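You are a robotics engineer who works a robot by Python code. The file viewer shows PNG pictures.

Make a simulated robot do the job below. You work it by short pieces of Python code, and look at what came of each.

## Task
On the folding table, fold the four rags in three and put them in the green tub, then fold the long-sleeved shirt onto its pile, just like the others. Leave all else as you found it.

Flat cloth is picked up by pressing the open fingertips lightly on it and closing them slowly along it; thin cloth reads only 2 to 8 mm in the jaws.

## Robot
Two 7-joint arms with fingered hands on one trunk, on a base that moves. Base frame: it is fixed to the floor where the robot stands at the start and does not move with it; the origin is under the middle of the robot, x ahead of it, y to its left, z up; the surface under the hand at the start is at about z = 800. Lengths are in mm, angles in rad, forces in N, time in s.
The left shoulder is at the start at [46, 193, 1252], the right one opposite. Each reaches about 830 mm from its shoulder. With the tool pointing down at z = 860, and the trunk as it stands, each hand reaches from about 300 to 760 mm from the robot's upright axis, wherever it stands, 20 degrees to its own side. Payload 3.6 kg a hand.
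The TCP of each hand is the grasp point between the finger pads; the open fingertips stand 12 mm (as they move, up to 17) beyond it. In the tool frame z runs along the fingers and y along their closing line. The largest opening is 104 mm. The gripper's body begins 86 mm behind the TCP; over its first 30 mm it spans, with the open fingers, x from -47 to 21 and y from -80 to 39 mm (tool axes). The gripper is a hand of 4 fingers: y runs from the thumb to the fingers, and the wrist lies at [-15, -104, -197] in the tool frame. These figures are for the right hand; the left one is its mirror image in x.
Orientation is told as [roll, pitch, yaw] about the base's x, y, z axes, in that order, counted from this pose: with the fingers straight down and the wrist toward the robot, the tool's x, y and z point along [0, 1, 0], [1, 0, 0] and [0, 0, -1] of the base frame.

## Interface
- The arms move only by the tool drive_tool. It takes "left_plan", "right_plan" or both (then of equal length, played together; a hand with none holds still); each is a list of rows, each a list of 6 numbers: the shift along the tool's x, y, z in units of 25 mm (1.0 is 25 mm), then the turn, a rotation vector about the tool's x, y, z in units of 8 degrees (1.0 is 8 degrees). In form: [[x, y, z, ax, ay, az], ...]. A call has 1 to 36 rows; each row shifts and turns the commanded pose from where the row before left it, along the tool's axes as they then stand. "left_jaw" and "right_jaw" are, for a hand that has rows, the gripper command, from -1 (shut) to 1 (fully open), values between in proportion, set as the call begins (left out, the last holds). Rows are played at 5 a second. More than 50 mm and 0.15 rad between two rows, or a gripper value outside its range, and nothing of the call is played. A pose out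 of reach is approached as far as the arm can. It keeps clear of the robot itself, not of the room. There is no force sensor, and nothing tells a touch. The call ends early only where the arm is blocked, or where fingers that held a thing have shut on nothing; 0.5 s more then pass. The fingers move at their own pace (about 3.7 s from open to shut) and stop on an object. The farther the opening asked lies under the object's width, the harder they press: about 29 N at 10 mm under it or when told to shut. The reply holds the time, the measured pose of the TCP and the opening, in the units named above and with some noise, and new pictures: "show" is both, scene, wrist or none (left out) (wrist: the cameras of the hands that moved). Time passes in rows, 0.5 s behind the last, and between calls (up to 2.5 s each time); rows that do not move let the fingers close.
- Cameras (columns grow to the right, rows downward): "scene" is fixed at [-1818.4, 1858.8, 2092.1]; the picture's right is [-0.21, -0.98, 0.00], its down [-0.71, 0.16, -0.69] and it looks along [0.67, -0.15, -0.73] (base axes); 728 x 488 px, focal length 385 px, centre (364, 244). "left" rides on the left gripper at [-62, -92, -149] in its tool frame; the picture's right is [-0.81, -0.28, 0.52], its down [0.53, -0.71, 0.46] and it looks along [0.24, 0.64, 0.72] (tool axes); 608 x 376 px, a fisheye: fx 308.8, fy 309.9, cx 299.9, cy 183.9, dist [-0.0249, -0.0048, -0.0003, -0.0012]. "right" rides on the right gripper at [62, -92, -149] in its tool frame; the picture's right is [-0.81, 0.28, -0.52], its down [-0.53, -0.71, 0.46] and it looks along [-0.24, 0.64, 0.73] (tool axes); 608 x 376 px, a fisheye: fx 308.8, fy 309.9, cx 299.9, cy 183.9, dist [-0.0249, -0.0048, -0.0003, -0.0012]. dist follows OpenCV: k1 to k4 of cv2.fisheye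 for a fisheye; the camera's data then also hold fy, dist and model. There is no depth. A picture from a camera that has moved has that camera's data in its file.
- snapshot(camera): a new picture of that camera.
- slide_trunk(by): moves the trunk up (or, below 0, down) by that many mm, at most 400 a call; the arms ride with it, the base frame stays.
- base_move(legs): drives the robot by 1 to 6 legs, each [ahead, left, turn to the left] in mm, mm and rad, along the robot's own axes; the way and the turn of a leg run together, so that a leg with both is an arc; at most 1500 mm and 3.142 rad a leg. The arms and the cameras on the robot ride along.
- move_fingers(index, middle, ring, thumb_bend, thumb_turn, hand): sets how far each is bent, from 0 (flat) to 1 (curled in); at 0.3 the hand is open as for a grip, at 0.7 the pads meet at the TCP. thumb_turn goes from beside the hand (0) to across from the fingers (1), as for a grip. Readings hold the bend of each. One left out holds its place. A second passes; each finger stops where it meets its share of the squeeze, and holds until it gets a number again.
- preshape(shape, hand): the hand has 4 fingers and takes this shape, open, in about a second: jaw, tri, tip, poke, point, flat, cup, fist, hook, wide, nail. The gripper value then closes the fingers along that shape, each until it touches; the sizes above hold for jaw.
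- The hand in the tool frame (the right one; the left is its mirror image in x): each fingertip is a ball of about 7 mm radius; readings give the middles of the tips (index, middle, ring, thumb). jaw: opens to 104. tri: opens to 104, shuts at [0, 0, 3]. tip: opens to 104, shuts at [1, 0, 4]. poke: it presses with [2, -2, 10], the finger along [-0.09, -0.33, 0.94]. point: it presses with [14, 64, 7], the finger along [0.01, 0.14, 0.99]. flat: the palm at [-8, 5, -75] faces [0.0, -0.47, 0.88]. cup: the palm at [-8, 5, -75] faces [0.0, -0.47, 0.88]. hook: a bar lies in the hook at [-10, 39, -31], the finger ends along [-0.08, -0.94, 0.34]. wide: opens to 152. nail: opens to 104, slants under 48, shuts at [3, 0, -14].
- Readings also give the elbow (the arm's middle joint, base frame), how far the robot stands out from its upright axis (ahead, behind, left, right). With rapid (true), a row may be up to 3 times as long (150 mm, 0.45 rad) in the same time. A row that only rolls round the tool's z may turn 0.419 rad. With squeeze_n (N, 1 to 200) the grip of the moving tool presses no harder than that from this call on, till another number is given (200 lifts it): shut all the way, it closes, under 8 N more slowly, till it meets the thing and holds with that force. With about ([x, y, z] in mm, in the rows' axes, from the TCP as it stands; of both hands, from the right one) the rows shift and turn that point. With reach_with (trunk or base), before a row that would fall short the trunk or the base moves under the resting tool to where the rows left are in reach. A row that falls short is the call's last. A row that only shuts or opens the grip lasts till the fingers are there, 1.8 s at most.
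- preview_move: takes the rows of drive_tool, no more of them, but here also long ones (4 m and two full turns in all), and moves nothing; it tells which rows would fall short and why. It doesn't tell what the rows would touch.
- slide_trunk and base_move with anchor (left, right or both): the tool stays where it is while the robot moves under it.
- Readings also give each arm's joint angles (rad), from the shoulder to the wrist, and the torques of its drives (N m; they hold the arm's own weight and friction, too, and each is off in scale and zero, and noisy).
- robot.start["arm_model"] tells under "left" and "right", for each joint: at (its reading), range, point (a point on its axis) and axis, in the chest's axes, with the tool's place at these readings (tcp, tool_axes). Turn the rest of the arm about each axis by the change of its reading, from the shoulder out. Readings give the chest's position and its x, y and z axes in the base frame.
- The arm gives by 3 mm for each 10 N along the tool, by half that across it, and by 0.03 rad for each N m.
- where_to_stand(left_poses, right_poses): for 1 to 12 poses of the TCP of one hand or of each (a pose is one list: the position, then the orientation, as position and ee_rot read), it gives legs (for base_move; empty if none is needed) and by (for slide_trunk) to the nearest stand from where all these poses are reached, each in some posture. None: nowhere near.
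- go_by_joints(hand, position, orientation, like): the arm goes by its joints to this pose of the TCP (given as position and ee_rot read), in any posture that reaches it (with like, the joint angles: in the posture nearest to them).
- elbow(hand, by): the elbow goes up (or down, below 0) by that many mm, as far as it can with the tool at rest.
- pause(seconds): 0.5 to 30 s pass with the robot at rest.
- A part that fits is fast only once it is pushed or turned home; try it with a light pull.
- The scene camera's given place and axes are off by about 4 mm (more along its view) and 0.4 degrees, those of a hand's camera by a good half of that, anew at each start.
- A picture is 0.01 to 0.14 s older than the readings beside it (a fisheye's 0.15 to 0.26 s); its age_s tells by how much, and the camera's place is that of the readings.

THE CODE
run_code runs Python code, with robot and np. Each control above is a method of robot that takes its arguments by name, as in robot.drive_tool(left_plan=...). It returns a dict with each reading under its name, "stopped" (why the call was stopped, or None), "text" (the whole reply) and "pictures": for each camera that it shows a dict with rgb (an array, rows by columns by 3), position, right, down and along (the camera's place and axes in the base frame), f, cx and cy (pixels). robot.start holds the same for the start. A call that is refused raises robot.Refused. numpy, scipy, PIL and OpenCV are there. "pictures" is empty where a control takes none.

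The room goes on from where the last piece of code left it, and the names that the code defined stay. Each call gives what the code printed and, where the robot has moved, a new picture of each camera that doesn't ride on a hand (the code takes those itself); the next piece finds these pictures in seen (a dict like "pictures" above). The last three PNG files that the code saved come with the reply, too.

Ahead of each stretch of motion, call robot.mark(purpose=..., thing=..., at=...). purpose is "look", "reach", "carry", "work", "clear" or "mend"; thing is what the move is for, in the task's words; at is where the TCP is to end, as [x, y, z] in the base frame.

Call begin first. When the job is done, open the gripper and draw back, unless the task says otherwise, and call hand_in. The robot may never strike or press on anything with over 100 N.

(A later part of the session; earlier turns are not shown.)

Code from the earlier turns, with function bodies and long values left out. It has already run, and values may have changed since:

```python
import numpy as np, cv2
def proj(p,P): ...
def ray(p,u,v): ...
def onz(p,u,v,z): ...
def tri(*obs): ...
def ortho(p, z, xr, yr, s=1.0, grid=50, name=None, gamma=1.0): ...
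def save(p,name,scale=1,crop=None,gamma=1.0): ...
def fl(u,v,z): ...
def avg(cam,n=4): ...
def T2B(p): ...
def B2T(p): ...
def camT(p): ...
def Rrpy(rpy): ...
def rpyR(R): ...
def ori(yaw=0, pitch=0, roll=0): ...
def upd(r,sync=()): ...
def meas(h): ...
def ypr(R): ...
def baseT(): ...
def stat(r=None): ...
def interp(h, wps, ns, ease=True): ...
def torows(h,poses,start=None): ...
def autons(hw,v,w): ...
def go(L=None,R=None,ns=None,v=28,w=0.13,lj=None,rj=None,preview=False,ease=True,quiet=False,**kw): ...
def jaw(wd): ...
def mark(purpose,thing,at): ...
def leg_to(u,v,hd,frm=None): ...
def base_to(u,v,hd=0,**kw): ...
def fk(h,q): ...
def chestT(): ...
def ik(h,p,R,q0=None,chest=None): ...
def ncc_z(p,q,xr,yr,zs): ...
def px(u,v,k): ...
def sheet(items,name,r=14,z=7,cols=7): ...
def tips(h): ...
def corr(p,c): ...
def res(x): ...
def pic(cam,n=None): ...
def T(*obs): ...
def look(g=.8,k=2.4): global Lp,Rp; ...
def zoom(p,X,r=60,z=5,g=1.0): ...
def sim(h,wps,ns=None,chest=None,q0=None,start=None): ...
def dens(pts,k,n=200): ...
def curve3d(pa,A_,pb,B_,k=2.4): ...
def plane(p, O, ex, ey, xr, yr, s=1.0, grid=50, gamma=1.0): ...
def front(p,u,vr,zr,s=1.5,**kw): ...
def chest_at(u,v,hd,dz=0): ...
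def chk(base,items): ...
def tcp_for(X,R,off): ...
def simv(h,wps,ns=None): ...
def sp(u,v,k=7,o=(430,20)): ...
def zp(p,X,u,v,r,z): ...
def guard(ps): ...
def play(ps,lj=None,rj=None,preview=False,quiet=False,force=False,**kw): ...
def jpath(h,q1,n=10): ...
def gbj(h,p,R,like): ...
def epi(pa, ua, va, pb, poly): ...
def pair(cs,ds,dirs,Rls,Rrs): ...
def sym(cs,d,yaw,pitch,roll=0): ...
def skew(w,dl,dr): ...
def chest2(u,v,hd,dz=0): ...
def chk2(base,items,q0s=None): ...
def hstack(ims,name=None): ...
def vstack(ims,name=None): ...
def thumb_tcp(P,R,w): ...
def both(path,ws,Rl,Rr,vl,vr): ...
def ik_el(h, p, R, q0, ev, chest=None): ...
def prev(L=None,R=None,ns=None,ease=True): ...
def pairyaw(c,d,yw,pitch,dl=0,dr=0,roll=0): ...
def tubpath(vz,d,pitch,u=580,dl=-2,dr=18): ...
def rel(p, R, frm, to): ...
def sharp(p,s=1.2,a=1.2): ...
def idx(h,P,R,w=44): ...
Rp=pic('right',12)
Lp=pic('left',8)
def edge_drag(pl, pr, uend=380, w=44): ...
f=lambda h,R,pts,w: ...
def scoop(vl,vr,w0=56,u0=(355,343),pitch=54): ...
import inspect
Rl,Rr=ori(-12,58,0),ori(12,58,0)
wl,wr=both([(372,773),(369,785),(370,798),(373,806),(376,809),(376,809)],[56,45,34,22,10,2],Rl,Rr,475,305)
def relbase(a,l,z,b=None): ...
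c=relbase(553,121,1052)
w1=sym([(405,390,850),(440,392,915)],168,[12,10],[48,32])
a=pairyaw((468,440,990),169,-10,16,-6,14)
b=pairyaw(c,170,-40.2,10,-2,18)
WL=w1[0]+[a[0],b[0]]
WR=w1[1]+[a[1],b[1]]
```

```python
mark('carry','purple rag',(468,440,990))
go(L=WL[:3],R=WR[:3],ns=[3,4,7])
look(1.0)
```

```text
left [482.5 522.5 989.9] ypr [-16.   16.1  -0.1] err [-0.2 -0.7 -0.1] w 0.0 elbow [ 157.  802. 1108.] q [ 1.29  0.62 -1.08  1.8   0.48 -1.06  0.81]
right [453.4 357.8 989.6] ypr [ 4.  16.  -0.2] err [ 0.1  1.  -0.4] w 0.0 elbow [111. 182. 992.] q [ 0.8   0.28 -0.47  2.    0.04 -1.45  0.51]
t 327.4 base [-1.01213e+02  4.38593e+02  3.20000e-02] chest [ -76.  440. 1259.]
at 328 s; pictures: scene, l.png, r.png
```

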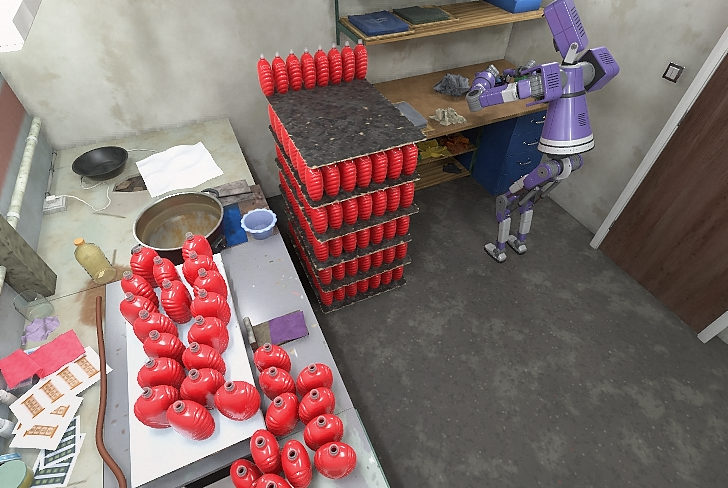

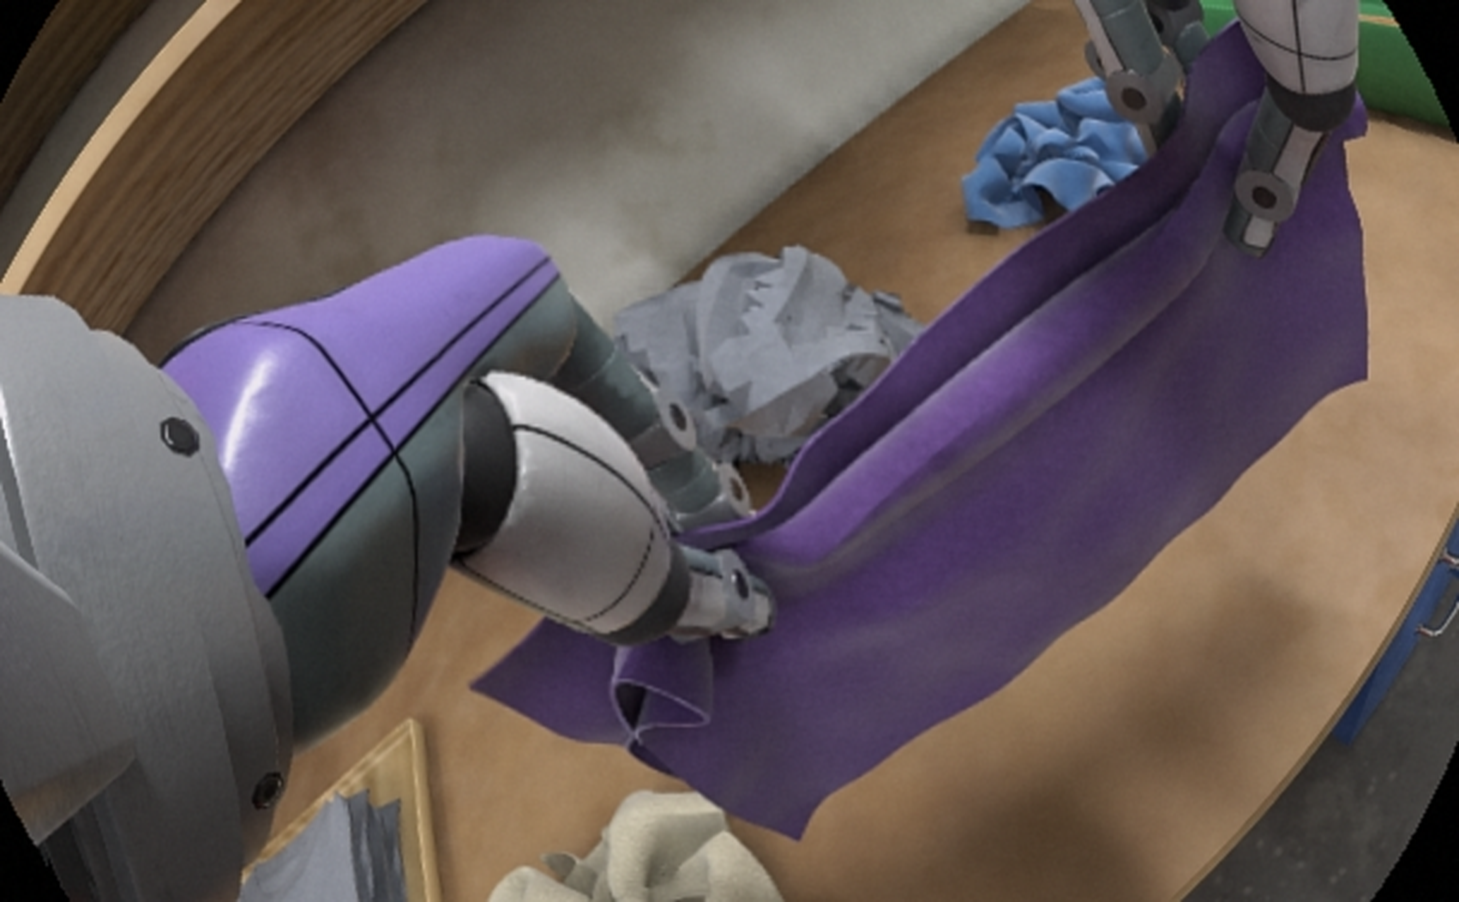

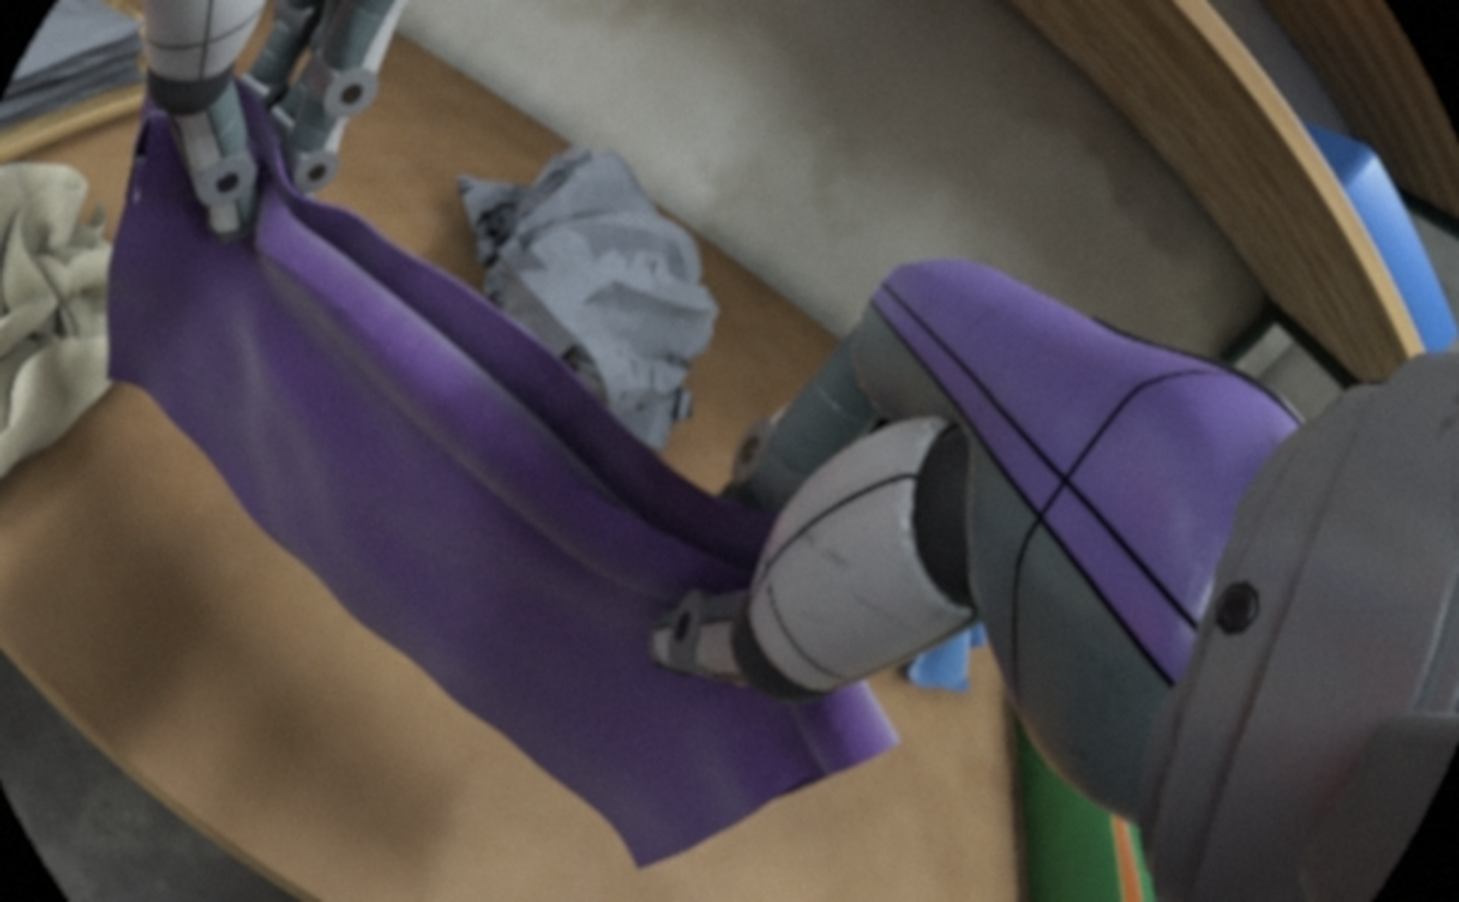

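```python
PA1=(Lp,Rp)
mark('carry','purple rag',(587,-120,1052))
go(L=[b[0]],R=[b[1]],ns=[8])
look(1.0); PA2=(Lp,Rp); save(Lp,'l0.png',2.4)
base_to(120,210,np.radians(-48))
stat()
look(1.0); PA3=(Lp,Rp)
```

```text
left [ 502.1  641.  1051.8] ypr [-42.4  10.2  -0.2] err [-0.4 -1.1 -0.2] w 0.0 elbow [ 147.  854. 1180.] q [ 1.53  0.83 -1.05  1.45  1.51 -0.97 -0.3 ]
right [ 393.3  513.9 1050.5] ypr [-22.5   9.8   0.1] err [ 0.5  1.6 -1.5] w 0.0 elbow [ 141.  371. 1036.] q [ 1.   -0.32 -0.72  1.72 -0.59 -2.01  0.84]
t 329.9 base [-1.01213e+02  4.38593e+02  3.20000e-02] chest [ -76.  440. 1258.]
left [ 648.9 -126.6 1052.4] ypr [-92.8  10.2  -0.1] err [0. 0. 0.] w 0.0 elbow [ 588.  282. 1180.] q [ 1.53  0.83 -1.05  1.45  1.51 -0.97 -0.3 ]
right [ 481.6 -124.  1051.7] ypr [-72.9  10.1  -0.2] err [0. 0. 0.] w 0.0 elbow [ 212.  -21. 1036.] q [ 1.   -0.32 -0.72  1.72 -0.59 -2.01  0.84]
t 333.7 base [109.997 210.339  -0.849] chest [ 127.  192. 1258.]
left [ 648.9 -126.6 1052.4] ypr [-92.8  10.2  -0.1] err [0. 0. 0.] w 0.0 elbow [ 588.  282. 1180.] q [ 1.53  0.83 -1.05  1.45  1.51 -0.97 -0.3 ]
right [ 481.6 -124.  1051.7] ypr [-72.9  10.1  -0.2] err [0. 0. 0.] w 0.0 elbow [ 212.  -21. 1036.] q [ 1.   -0.32 -0.72  1.72 -0.59 -2.01  0.84]
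t 333.7 base [109.997 210.339  -0.849] chest [ 127.  192. 1258.]
at 334 s; pictures: scene, l0.png, l.png, r.png
```

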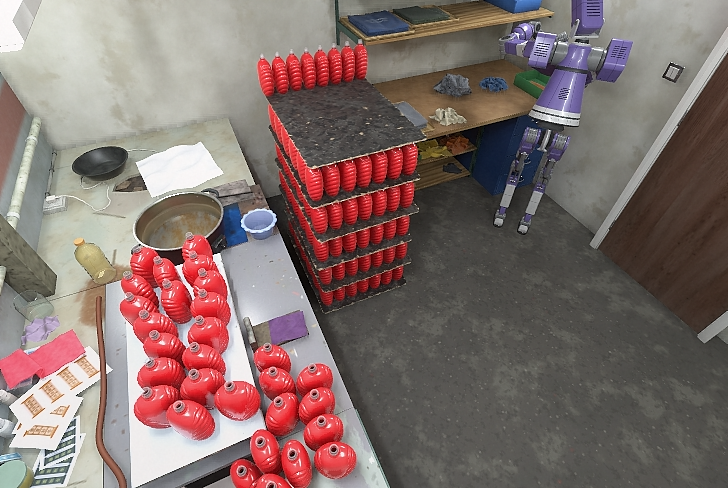

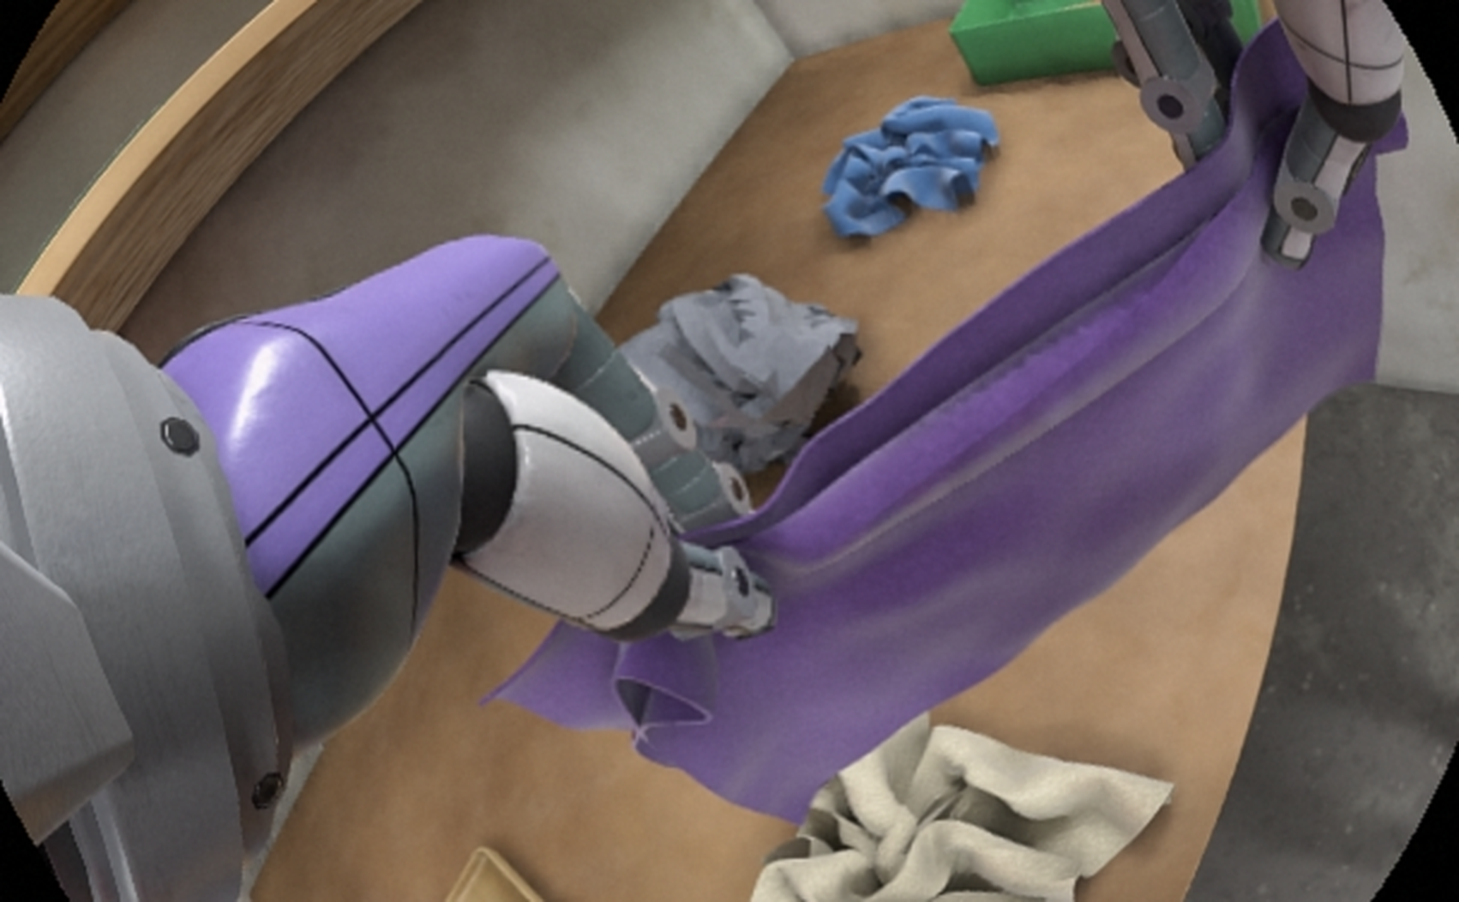

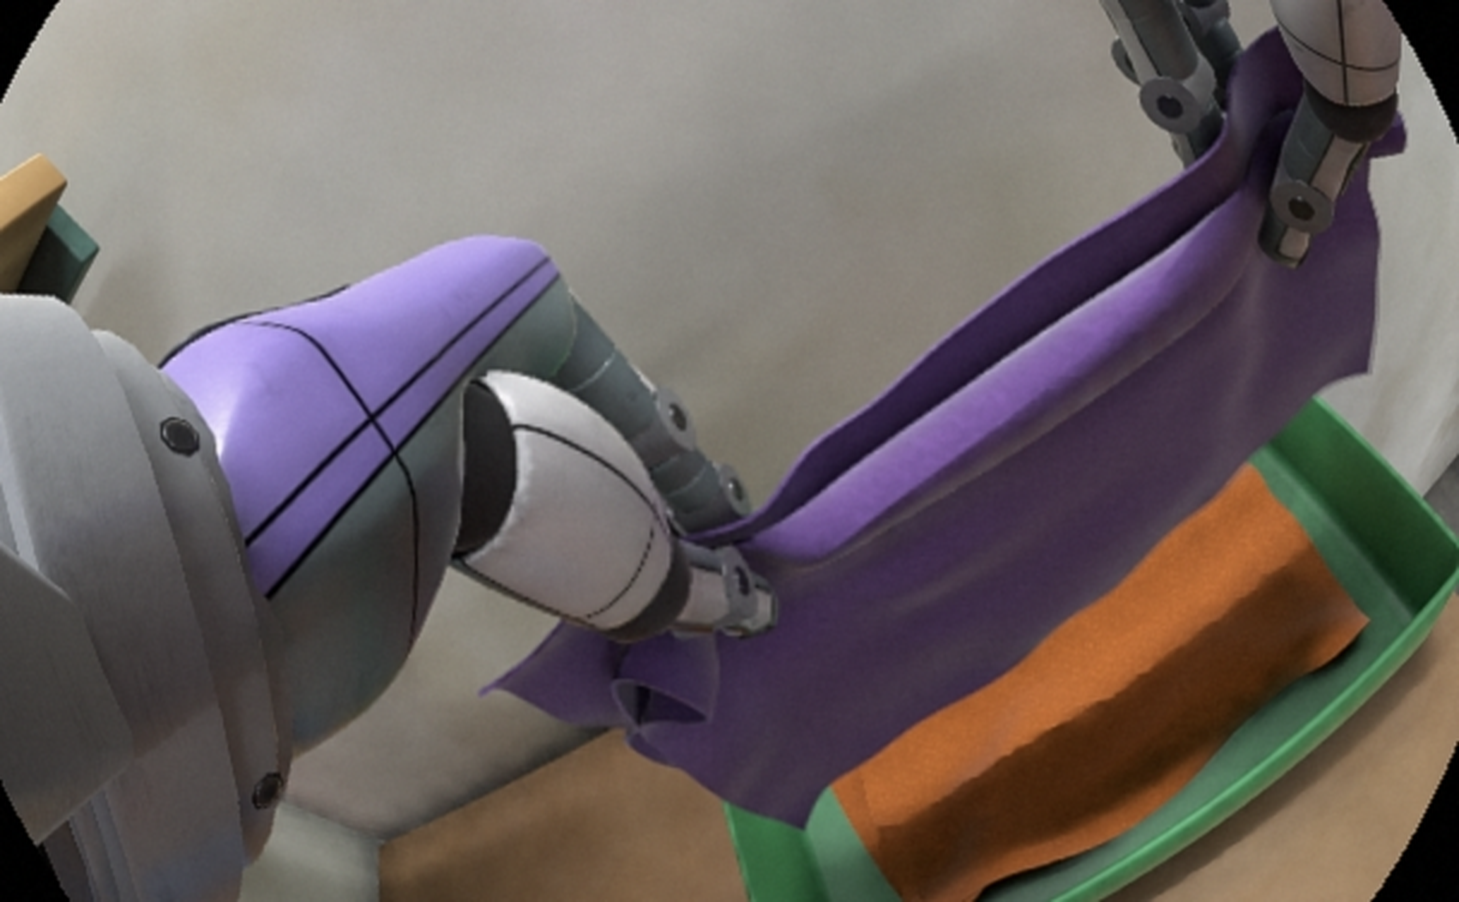

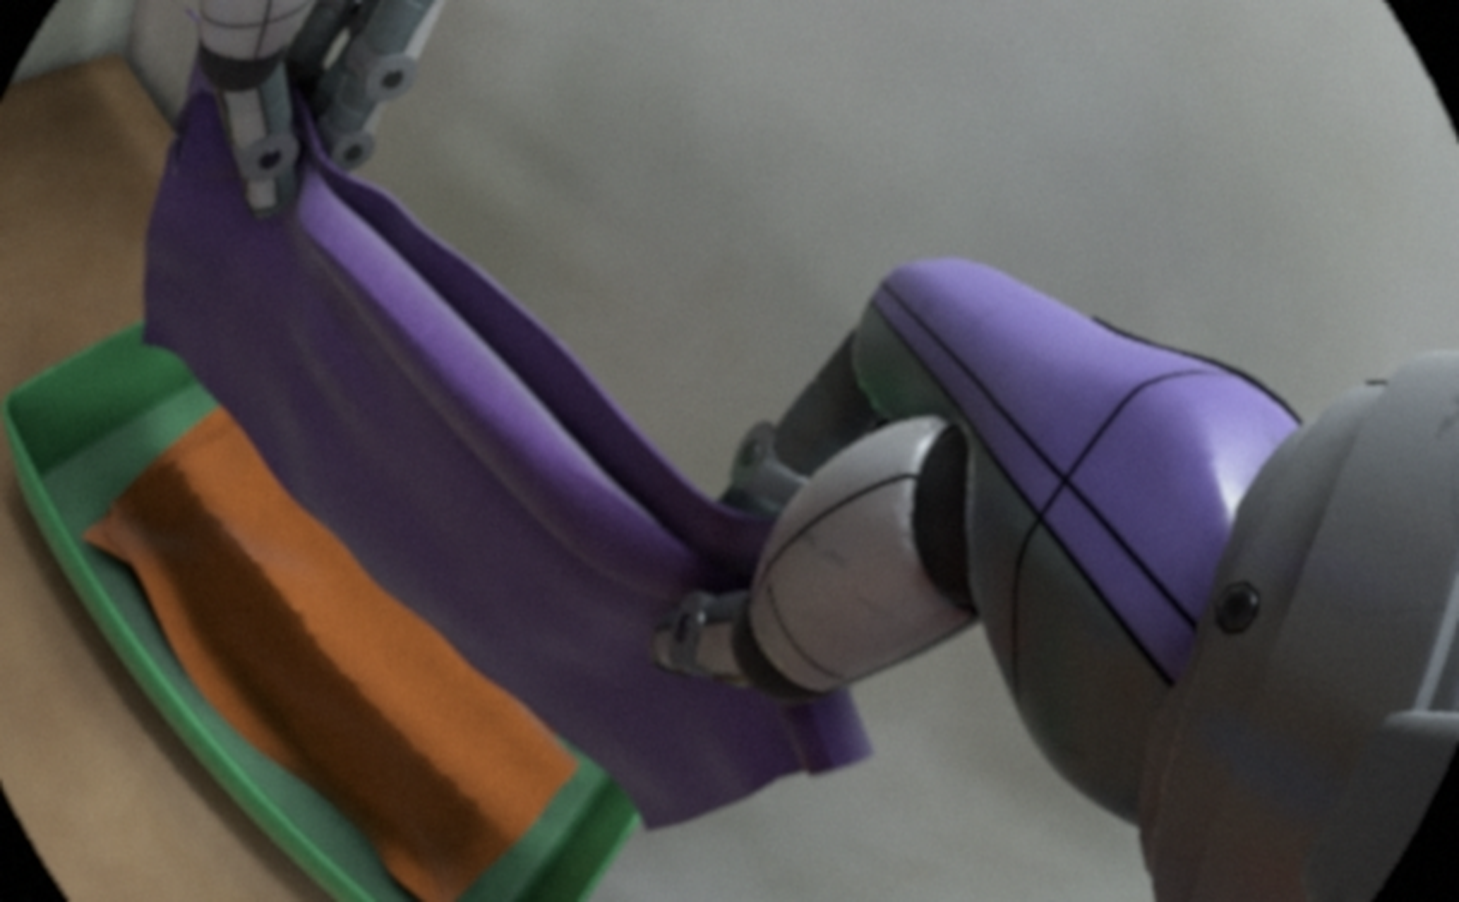

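```python
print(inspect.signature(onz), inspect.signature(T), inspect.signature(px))
print('hemL',T((Lp,805,827,2.4),(Rp,143,343,2.4)))
print('hemR',T((Lp,1368,375,2.4),(Rp,645,828,2.4)))
print('orange near right',T((Lp,1368,621,2.4),(Rp,440,905,2.4)))
print('orange far right',T((Lp,1252,464,2.4),(Rp,577,768,2.4)))
print('orange far left',T((Lp,832,788,2.4),(Rp,222,408,2.4)))
for P,u,v in ((Lp,1316,398),(Lp,1459,556),(Rp,6,402)):
    print(onz(P,u/2.4,v/2.4,885))
```

```text
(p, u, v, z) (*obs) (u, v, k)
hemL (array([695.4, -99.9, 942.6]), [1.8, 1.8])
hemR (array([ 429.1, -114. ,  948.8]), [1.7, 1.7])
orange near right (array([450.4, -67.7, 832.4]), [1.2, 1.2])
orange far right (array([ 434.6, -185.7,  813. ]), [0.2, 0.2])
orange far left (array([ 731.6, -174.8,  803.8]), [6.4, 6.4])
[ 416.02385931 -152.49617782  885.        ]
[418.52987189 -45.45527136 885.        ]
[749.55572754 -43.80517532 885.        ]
at 334 s; pictures: none, as the robot has not moved
```

```python
wl,wr=tubpath([(-185,1025),(-225,988),(-222,945),(-198,914),(-161,878),(-126,843)],170,[12,12,12,12,10,8],u=585)
ns=[3,3,2,3,3,3]
t=prev(L=wl,R=wr,ns=ns); print(t[:60])
print(sim('right',wr,ns))
if t.startswith('every'):
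    mark('carry','purple rag',(585,-126,843))
    go(L=wl,R=wr,ns=ns)
    look(1.0)
```

```text
every row is in reach
left fingertips at the last pose, as n
right maxerr 0.0 q [ 0.76 -0.24 -0.76  1.33 -0.6  -1.49  1.17] elbow [158.   7. 988.] v range -58.0 7.0 zmin 988.0 wrist [457. -43. 985.]
[ 0.75623353 -0.24114717 -0.7625269   1.33169626 -0.60284645 -1.49306808
  1.16646744]
left [ 670.  -127.3  842.2] ypr [-91.9   7.8   0.1] err [ 0.  -1.3 -0.8] w 0.0 elbow [ 548.  246. 1093.] q [ 1.22  0.61 -1.01  1.    1.55 -0.72 -0.74]
right [ 500.8 -127.3  842.7] ypr [-72.2   8.1  -0.1] err [ 0.8 -1.3 -0.3] w 0.0 elbow [ 168.  -86. 1028.] q [ 1.08 -0.04 -1.24  1.32 -0.11 -1.64  1.55]
t 338.2 base [110.232 209.986  -0.849] chest [ 127.  191. 1258.]
at 338 s; pictures: scene, l.png, r.png
```

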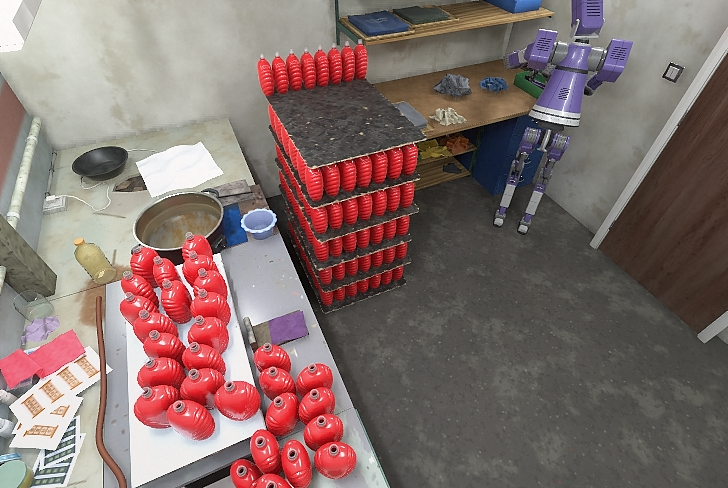

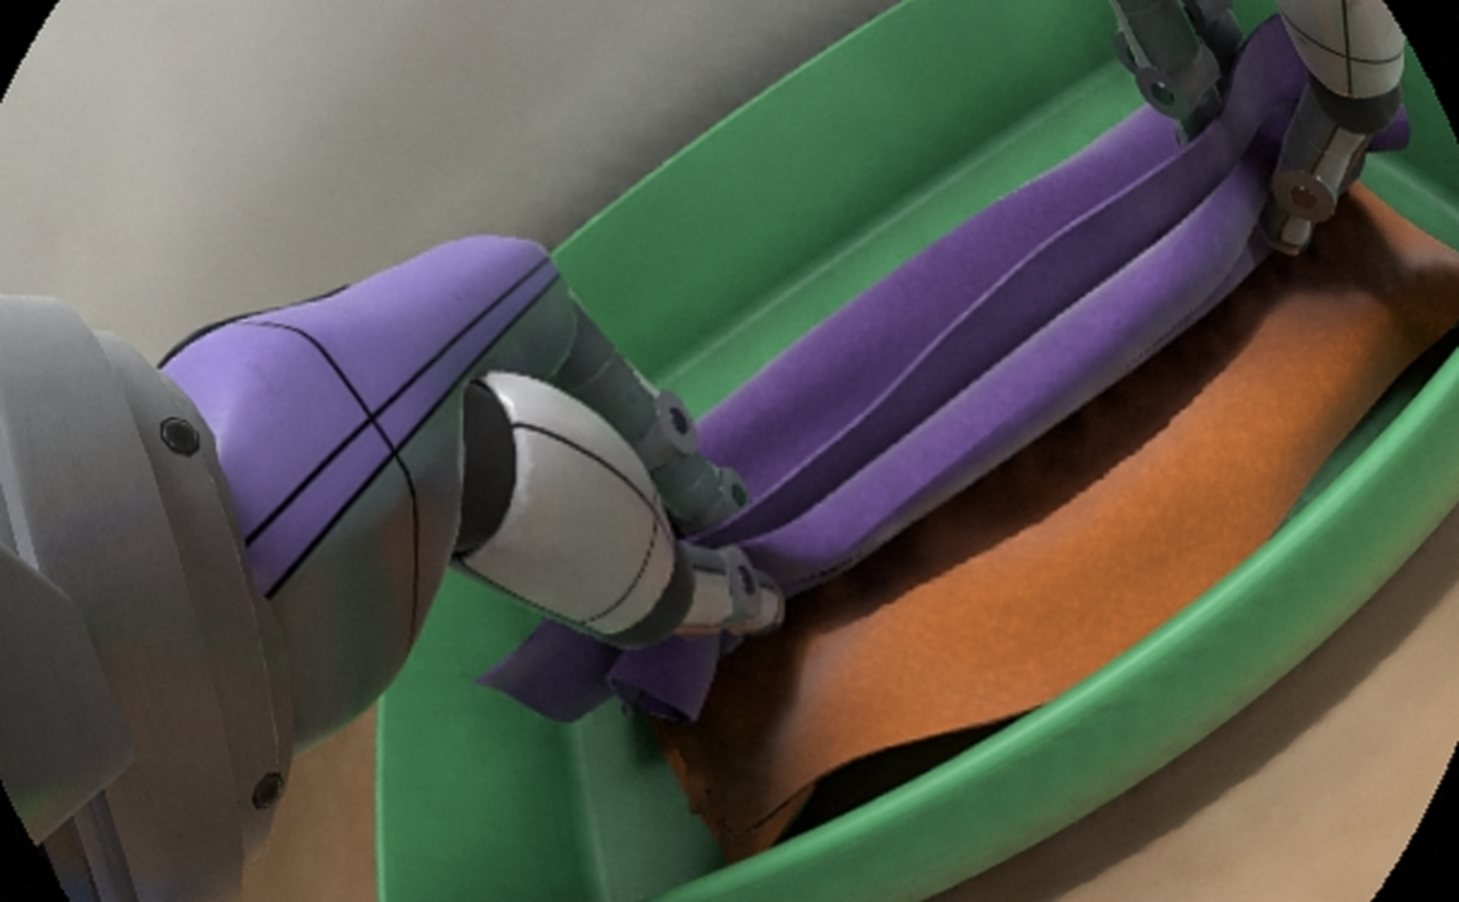

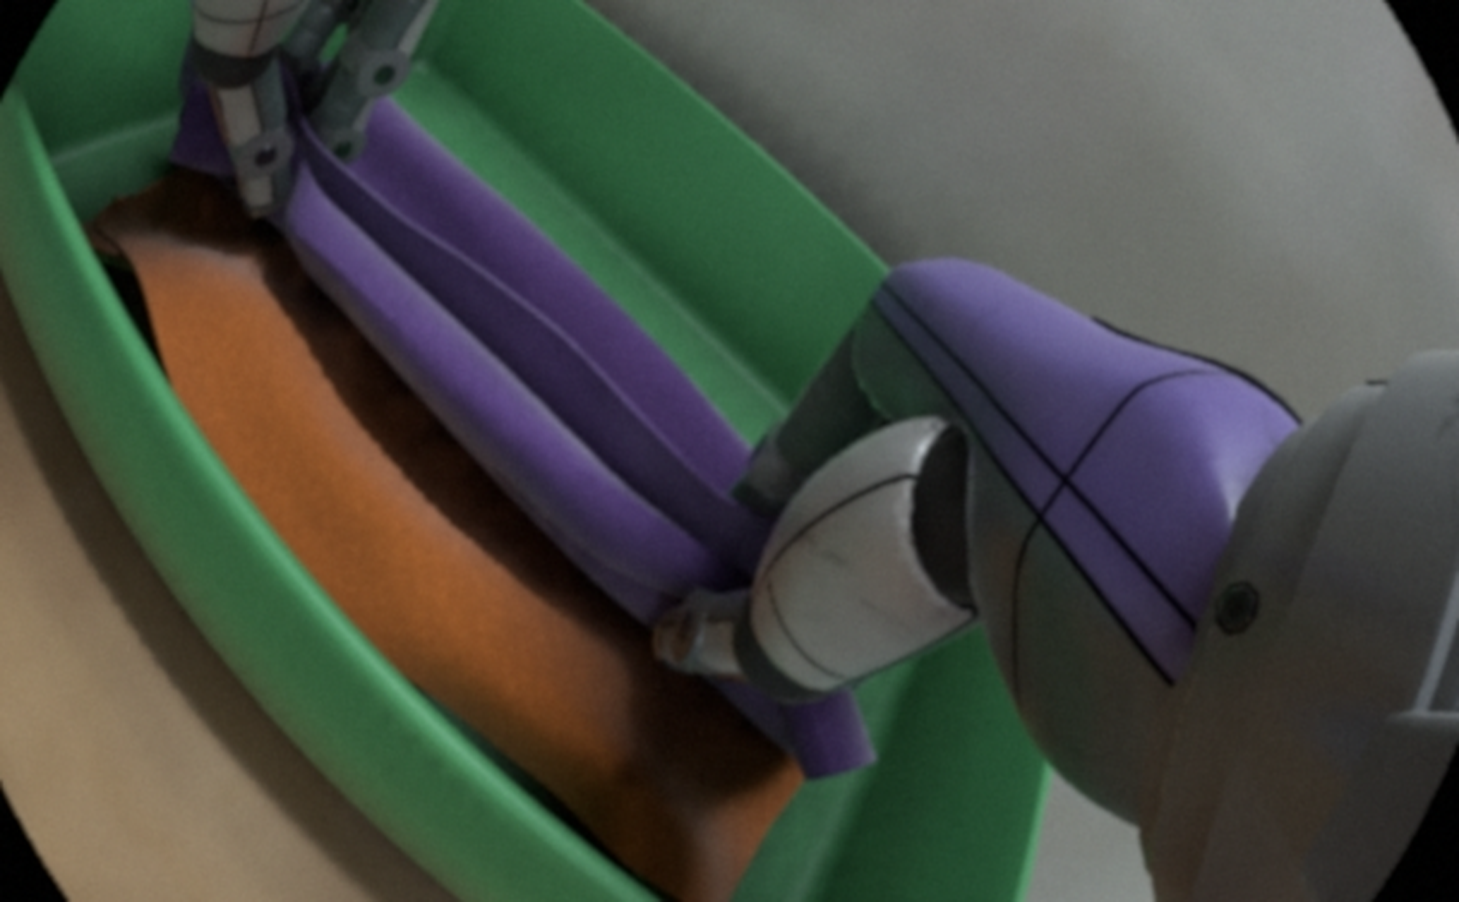

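```python
wl,wr=tubpath([(-113,838)],170,[2],u=585)
go(L=wl,R=wr,ns=[2],quiet=True)
mark('clear','purple rag',(585,-110,965))
wl,wr=tubpath([(-108,840),(-99,854),(-98,905),(-108,965)],170,[-2,-4,0,8],u=585)
ns=[4,3,3,3]
t=prev(L=wl,R=wr,ns=ns); print(t[:60])
go(L=wl,R=wr,ns=ns,lj=jaw(22),rj=jaw(22),ease=False)
look(1.0)
```

```text
every row is in reach
left fingertips at the last pose, as n
left [ 670.7 -108.9  965.1] ypr [-92.1   7.9   0. ] err [ 0.7 -0.9  0.1] w 23.2 elbow [ 579.  288. 1145.] q [ 1.37  0.81 -1.03  1.34  1.5  -0.88 -0.44]
right [ 500.7 -108.   963.9] ypr [-72.    8.1  -0.2] err [ 0.7  0.  -1.1] w 21.6 elbow [ 199. -127. 1091.] q [ 1.34 -0.02 -1.3   1.57  0.17 -1.94  1.59]
t 343.0 base [110.232 209.986  -0.849] chest [ 127.  191. 1258.]
at 343 s; pictures: scene, l.png, r.png
```

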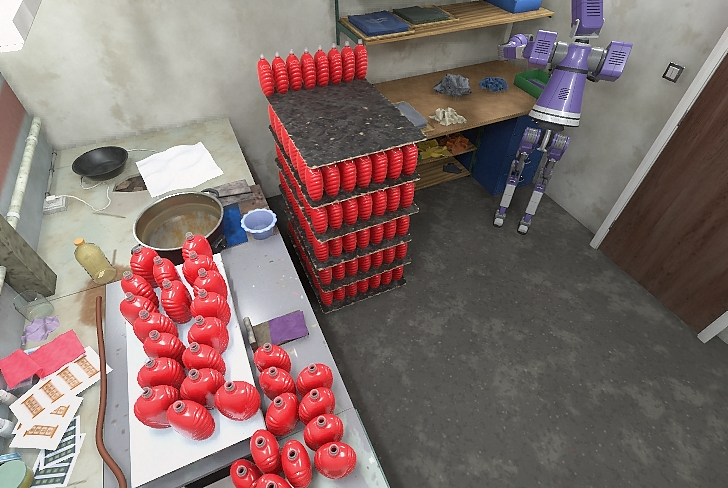

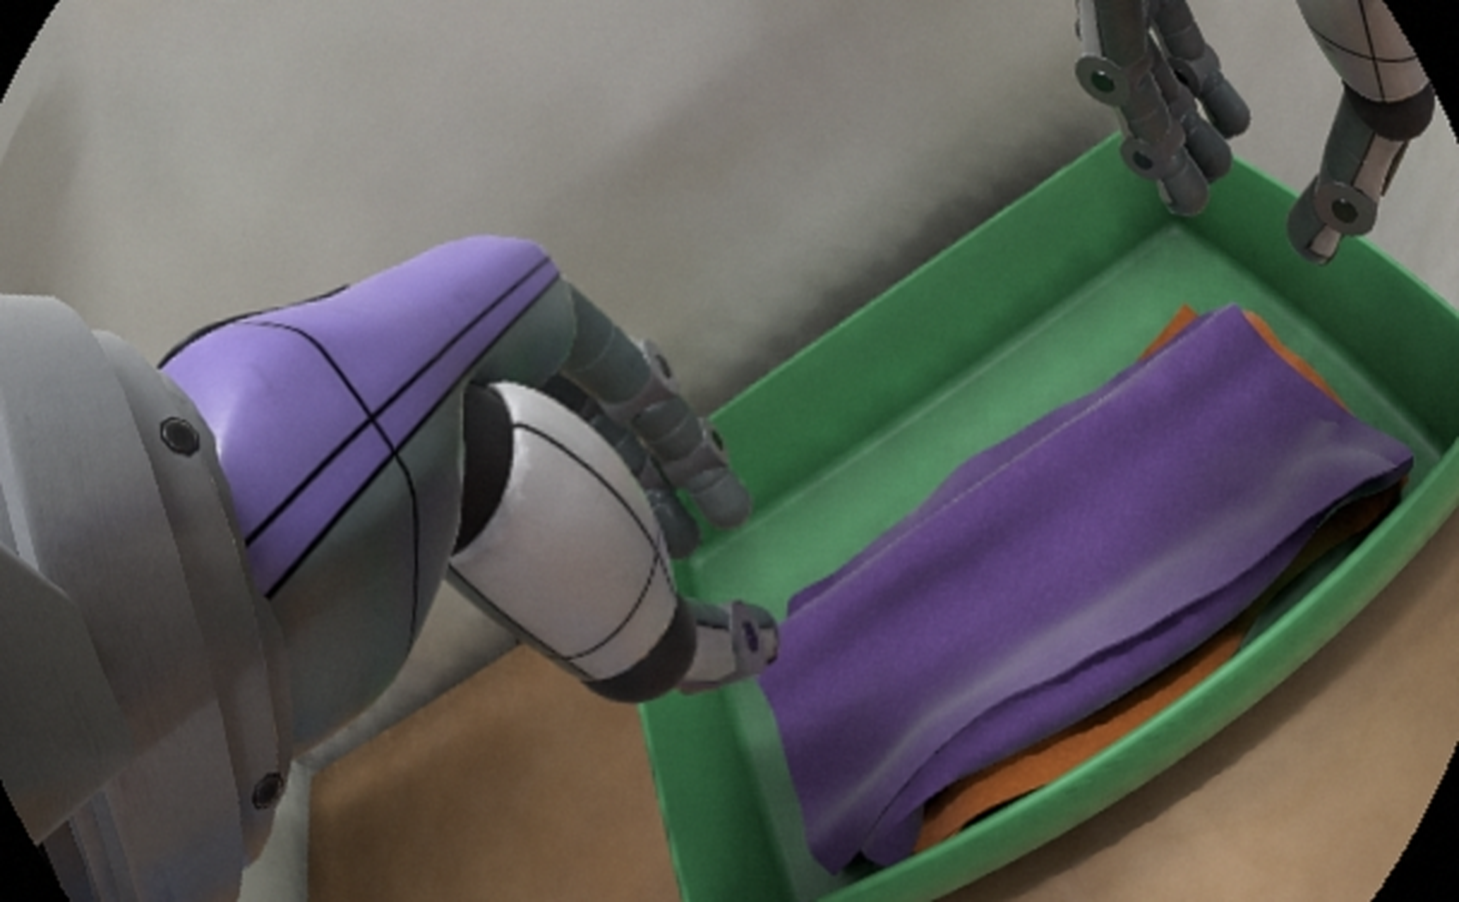

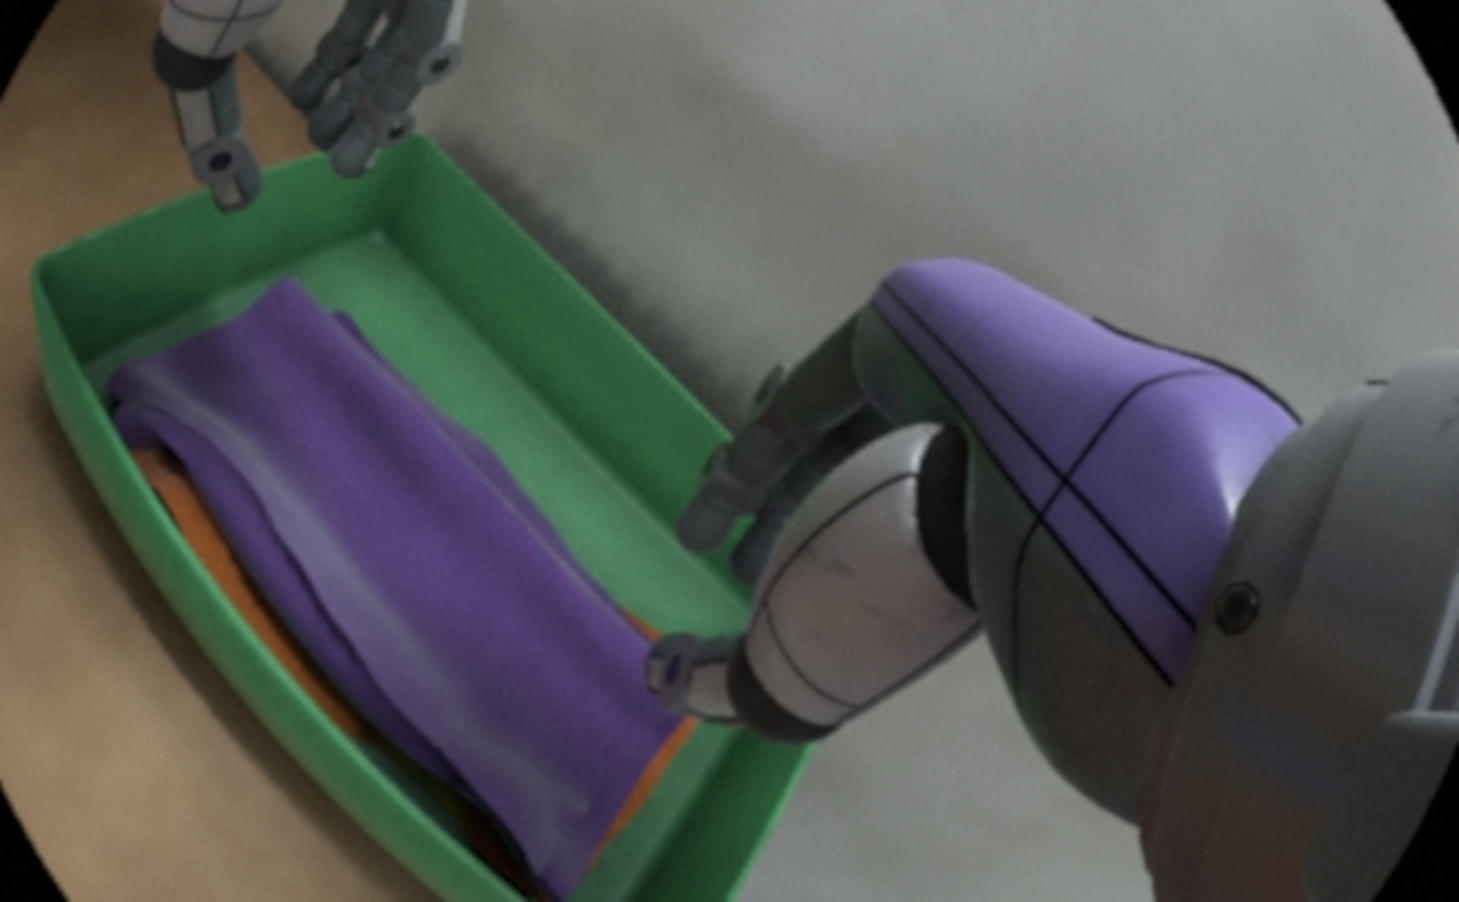

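```python
print('far right',T((Lp,1232,308,2.4),(Rp,682,728,2.4)))
print('near right',T((Lp,1412,460,2.4),(Rp,565,900,2.4)))
print('near left',T((Lp,835,872,2.4),(Rp,108,385,2.4)))
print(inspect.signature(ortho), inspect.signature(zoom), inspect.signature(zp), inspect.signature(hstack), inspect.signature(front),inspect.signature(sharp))
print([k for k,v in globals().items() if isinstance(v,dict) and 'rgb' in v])
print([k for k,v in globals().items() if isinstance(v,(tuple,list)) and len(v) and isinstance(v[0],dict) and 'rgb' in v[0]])
a=ortho(PA1[0],815,(640,960),(-30,290),2.2); b=ortho(PA2[0],815,(640,960),(-30,290),2.2)
hstack([a,b],'o.png')
```

```text
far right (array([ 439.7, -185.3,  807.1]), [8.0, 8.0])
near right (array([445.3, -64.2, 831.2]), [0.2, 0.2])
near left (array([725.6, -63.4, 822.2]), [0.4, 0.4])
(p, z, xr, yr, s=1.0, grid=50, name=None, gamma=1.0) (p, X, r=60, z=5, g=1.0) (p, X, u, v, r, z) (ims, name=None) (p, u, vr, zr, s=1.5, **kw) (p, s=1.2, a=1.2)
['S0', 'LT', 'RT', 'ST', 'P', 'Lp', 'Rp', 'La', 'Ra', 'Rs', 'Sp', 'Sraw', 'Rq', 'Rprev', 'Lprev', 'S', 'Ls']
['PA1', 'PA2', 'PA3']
at 343 s; pictures: o.png
```

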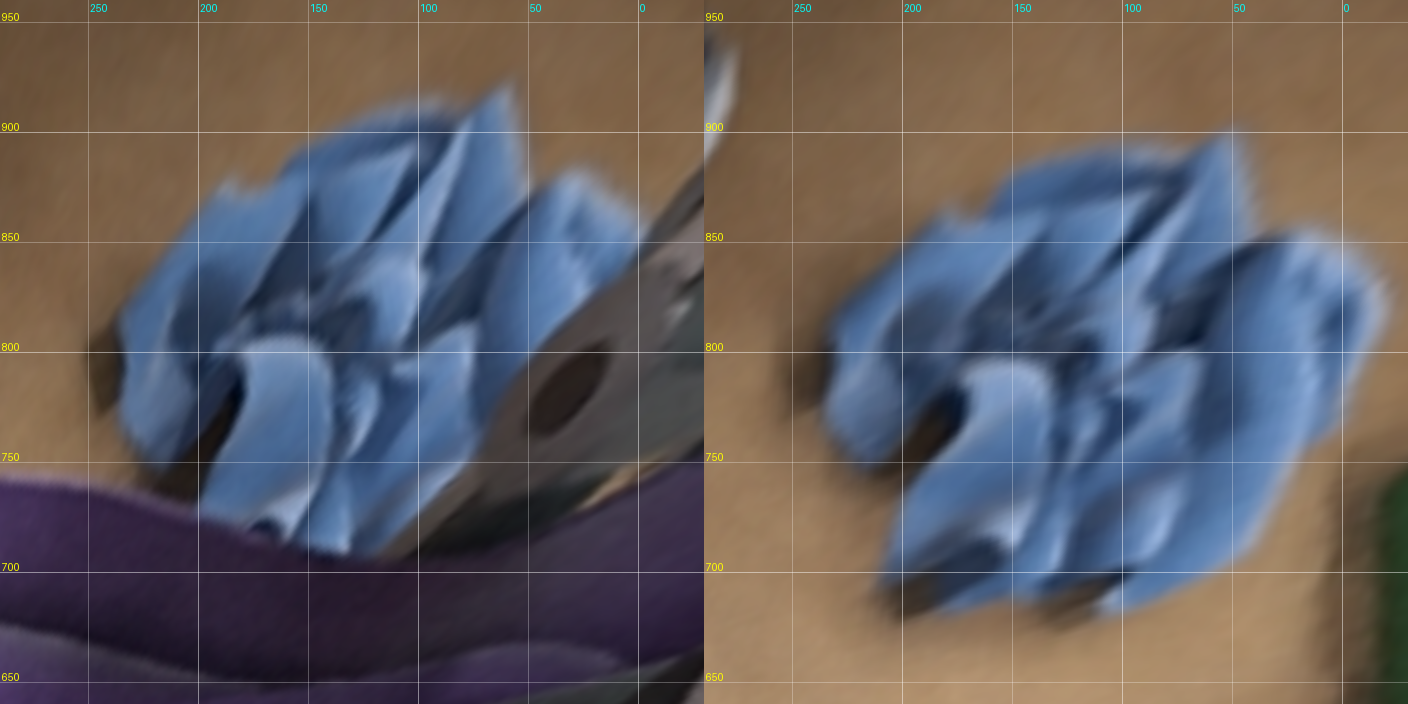

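```python
print(chk2((100,230,-8,0),[('left',np.array([690,195,818.]),ori(-15,-11,10)),('right',np.array([700,35,818.]),ori(5,-11,-10))]))
mark('reach','blue rag',(600,120,930))
base_to(100,230,np.radians(-8))
WL=[(np.array([610,225,930.]),ori(-20,-8,8))]; WR=[(np.array([610,35,935.]),ori(8,-8,-8))]
t=prev(L=WL,R=WR,ns=[8]); print(t[:100])
if t.startswith('every'):
    go(L=WL,R=WR,ns=[8],lj=jaw(44),rj=jaw(44))
look(1.0)
```

```text
base (100, 230, -8, 0)
   left [690. 195. 818.] [-15. -11.  10.] err 0.0 q [ 1.34  0.19 -1.29  1.04  0.57 -1.18  0.74] elb [ 439.  409. 1090.] wr [648. 194. 982.]
   right [700.  35. 818.] [  5. -11. -10.] err 0.0 q [ 1.33  0.26 -1.18  0.94  0.65 -1.06  0.43] elb [ 372.  -58. 1092.] wr [658.  43. 982.]
{'left': array([ 1.33635949,  0.18982282, -1.28827547,  1.04412001,  0.57426236,
       -1.18039352,  0.73718873]), 'right': array([ 1.33005551,  0.26420844, -1.17777796,  0.94130003,  0.64960554,
       -1.05698427,  0.43048937])}
left [730.1 364.  964.3] ypr [-50.5   7.9   0. ] err [0. 0. 0.] w 23.2 elbow [ 398.  601. 1145.] q [ 1.37  0.82 -1.03  1.34  1.5  -0.88 -0.44]
right [602.6 251.6 964.4] ypr [-30.5   8.1  -0.2] err [0. 0. 0.] w 21.6 elbow [ 389.   38. 1091.] q [ 1.34 -0.02 -1.3   1.58  0.17 -1.95  1.59]
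t 345.5 base [ 9.61420e+01  2.33397e+02 -1.24000e-01] chest [ 125.  228. 1258.]
every row is in reach
left fingertips at the last pose, as now bent (base frame): [[571.0, 332.0, 92
left [610.5 225.1 930.2] ypr [-20.2  -7.7   7.9] err [0.5 0.1 0.2] w 44.0 elbow [ 432.  509. 1112.] q [ 1.37  0.49 -1.24  1.78  0.64 -1.5   0.88]
right [610.2  35.8 935.4] ypr [ 8.1 -7.8 -8.2] err [0.2 0.8 0.4] w 41.6 elbow [ 326. -164. 1123.] q [ 1.35  0.67 -1.17  1.77  0.73 -1.38  0.69]
t 348.0 base [ 9.60440e+01  2.33416e+02 -1.24000e-01] chest [ 125.  228. 1258.]
at 348 s; pictures: scene, l.png, r.png
```

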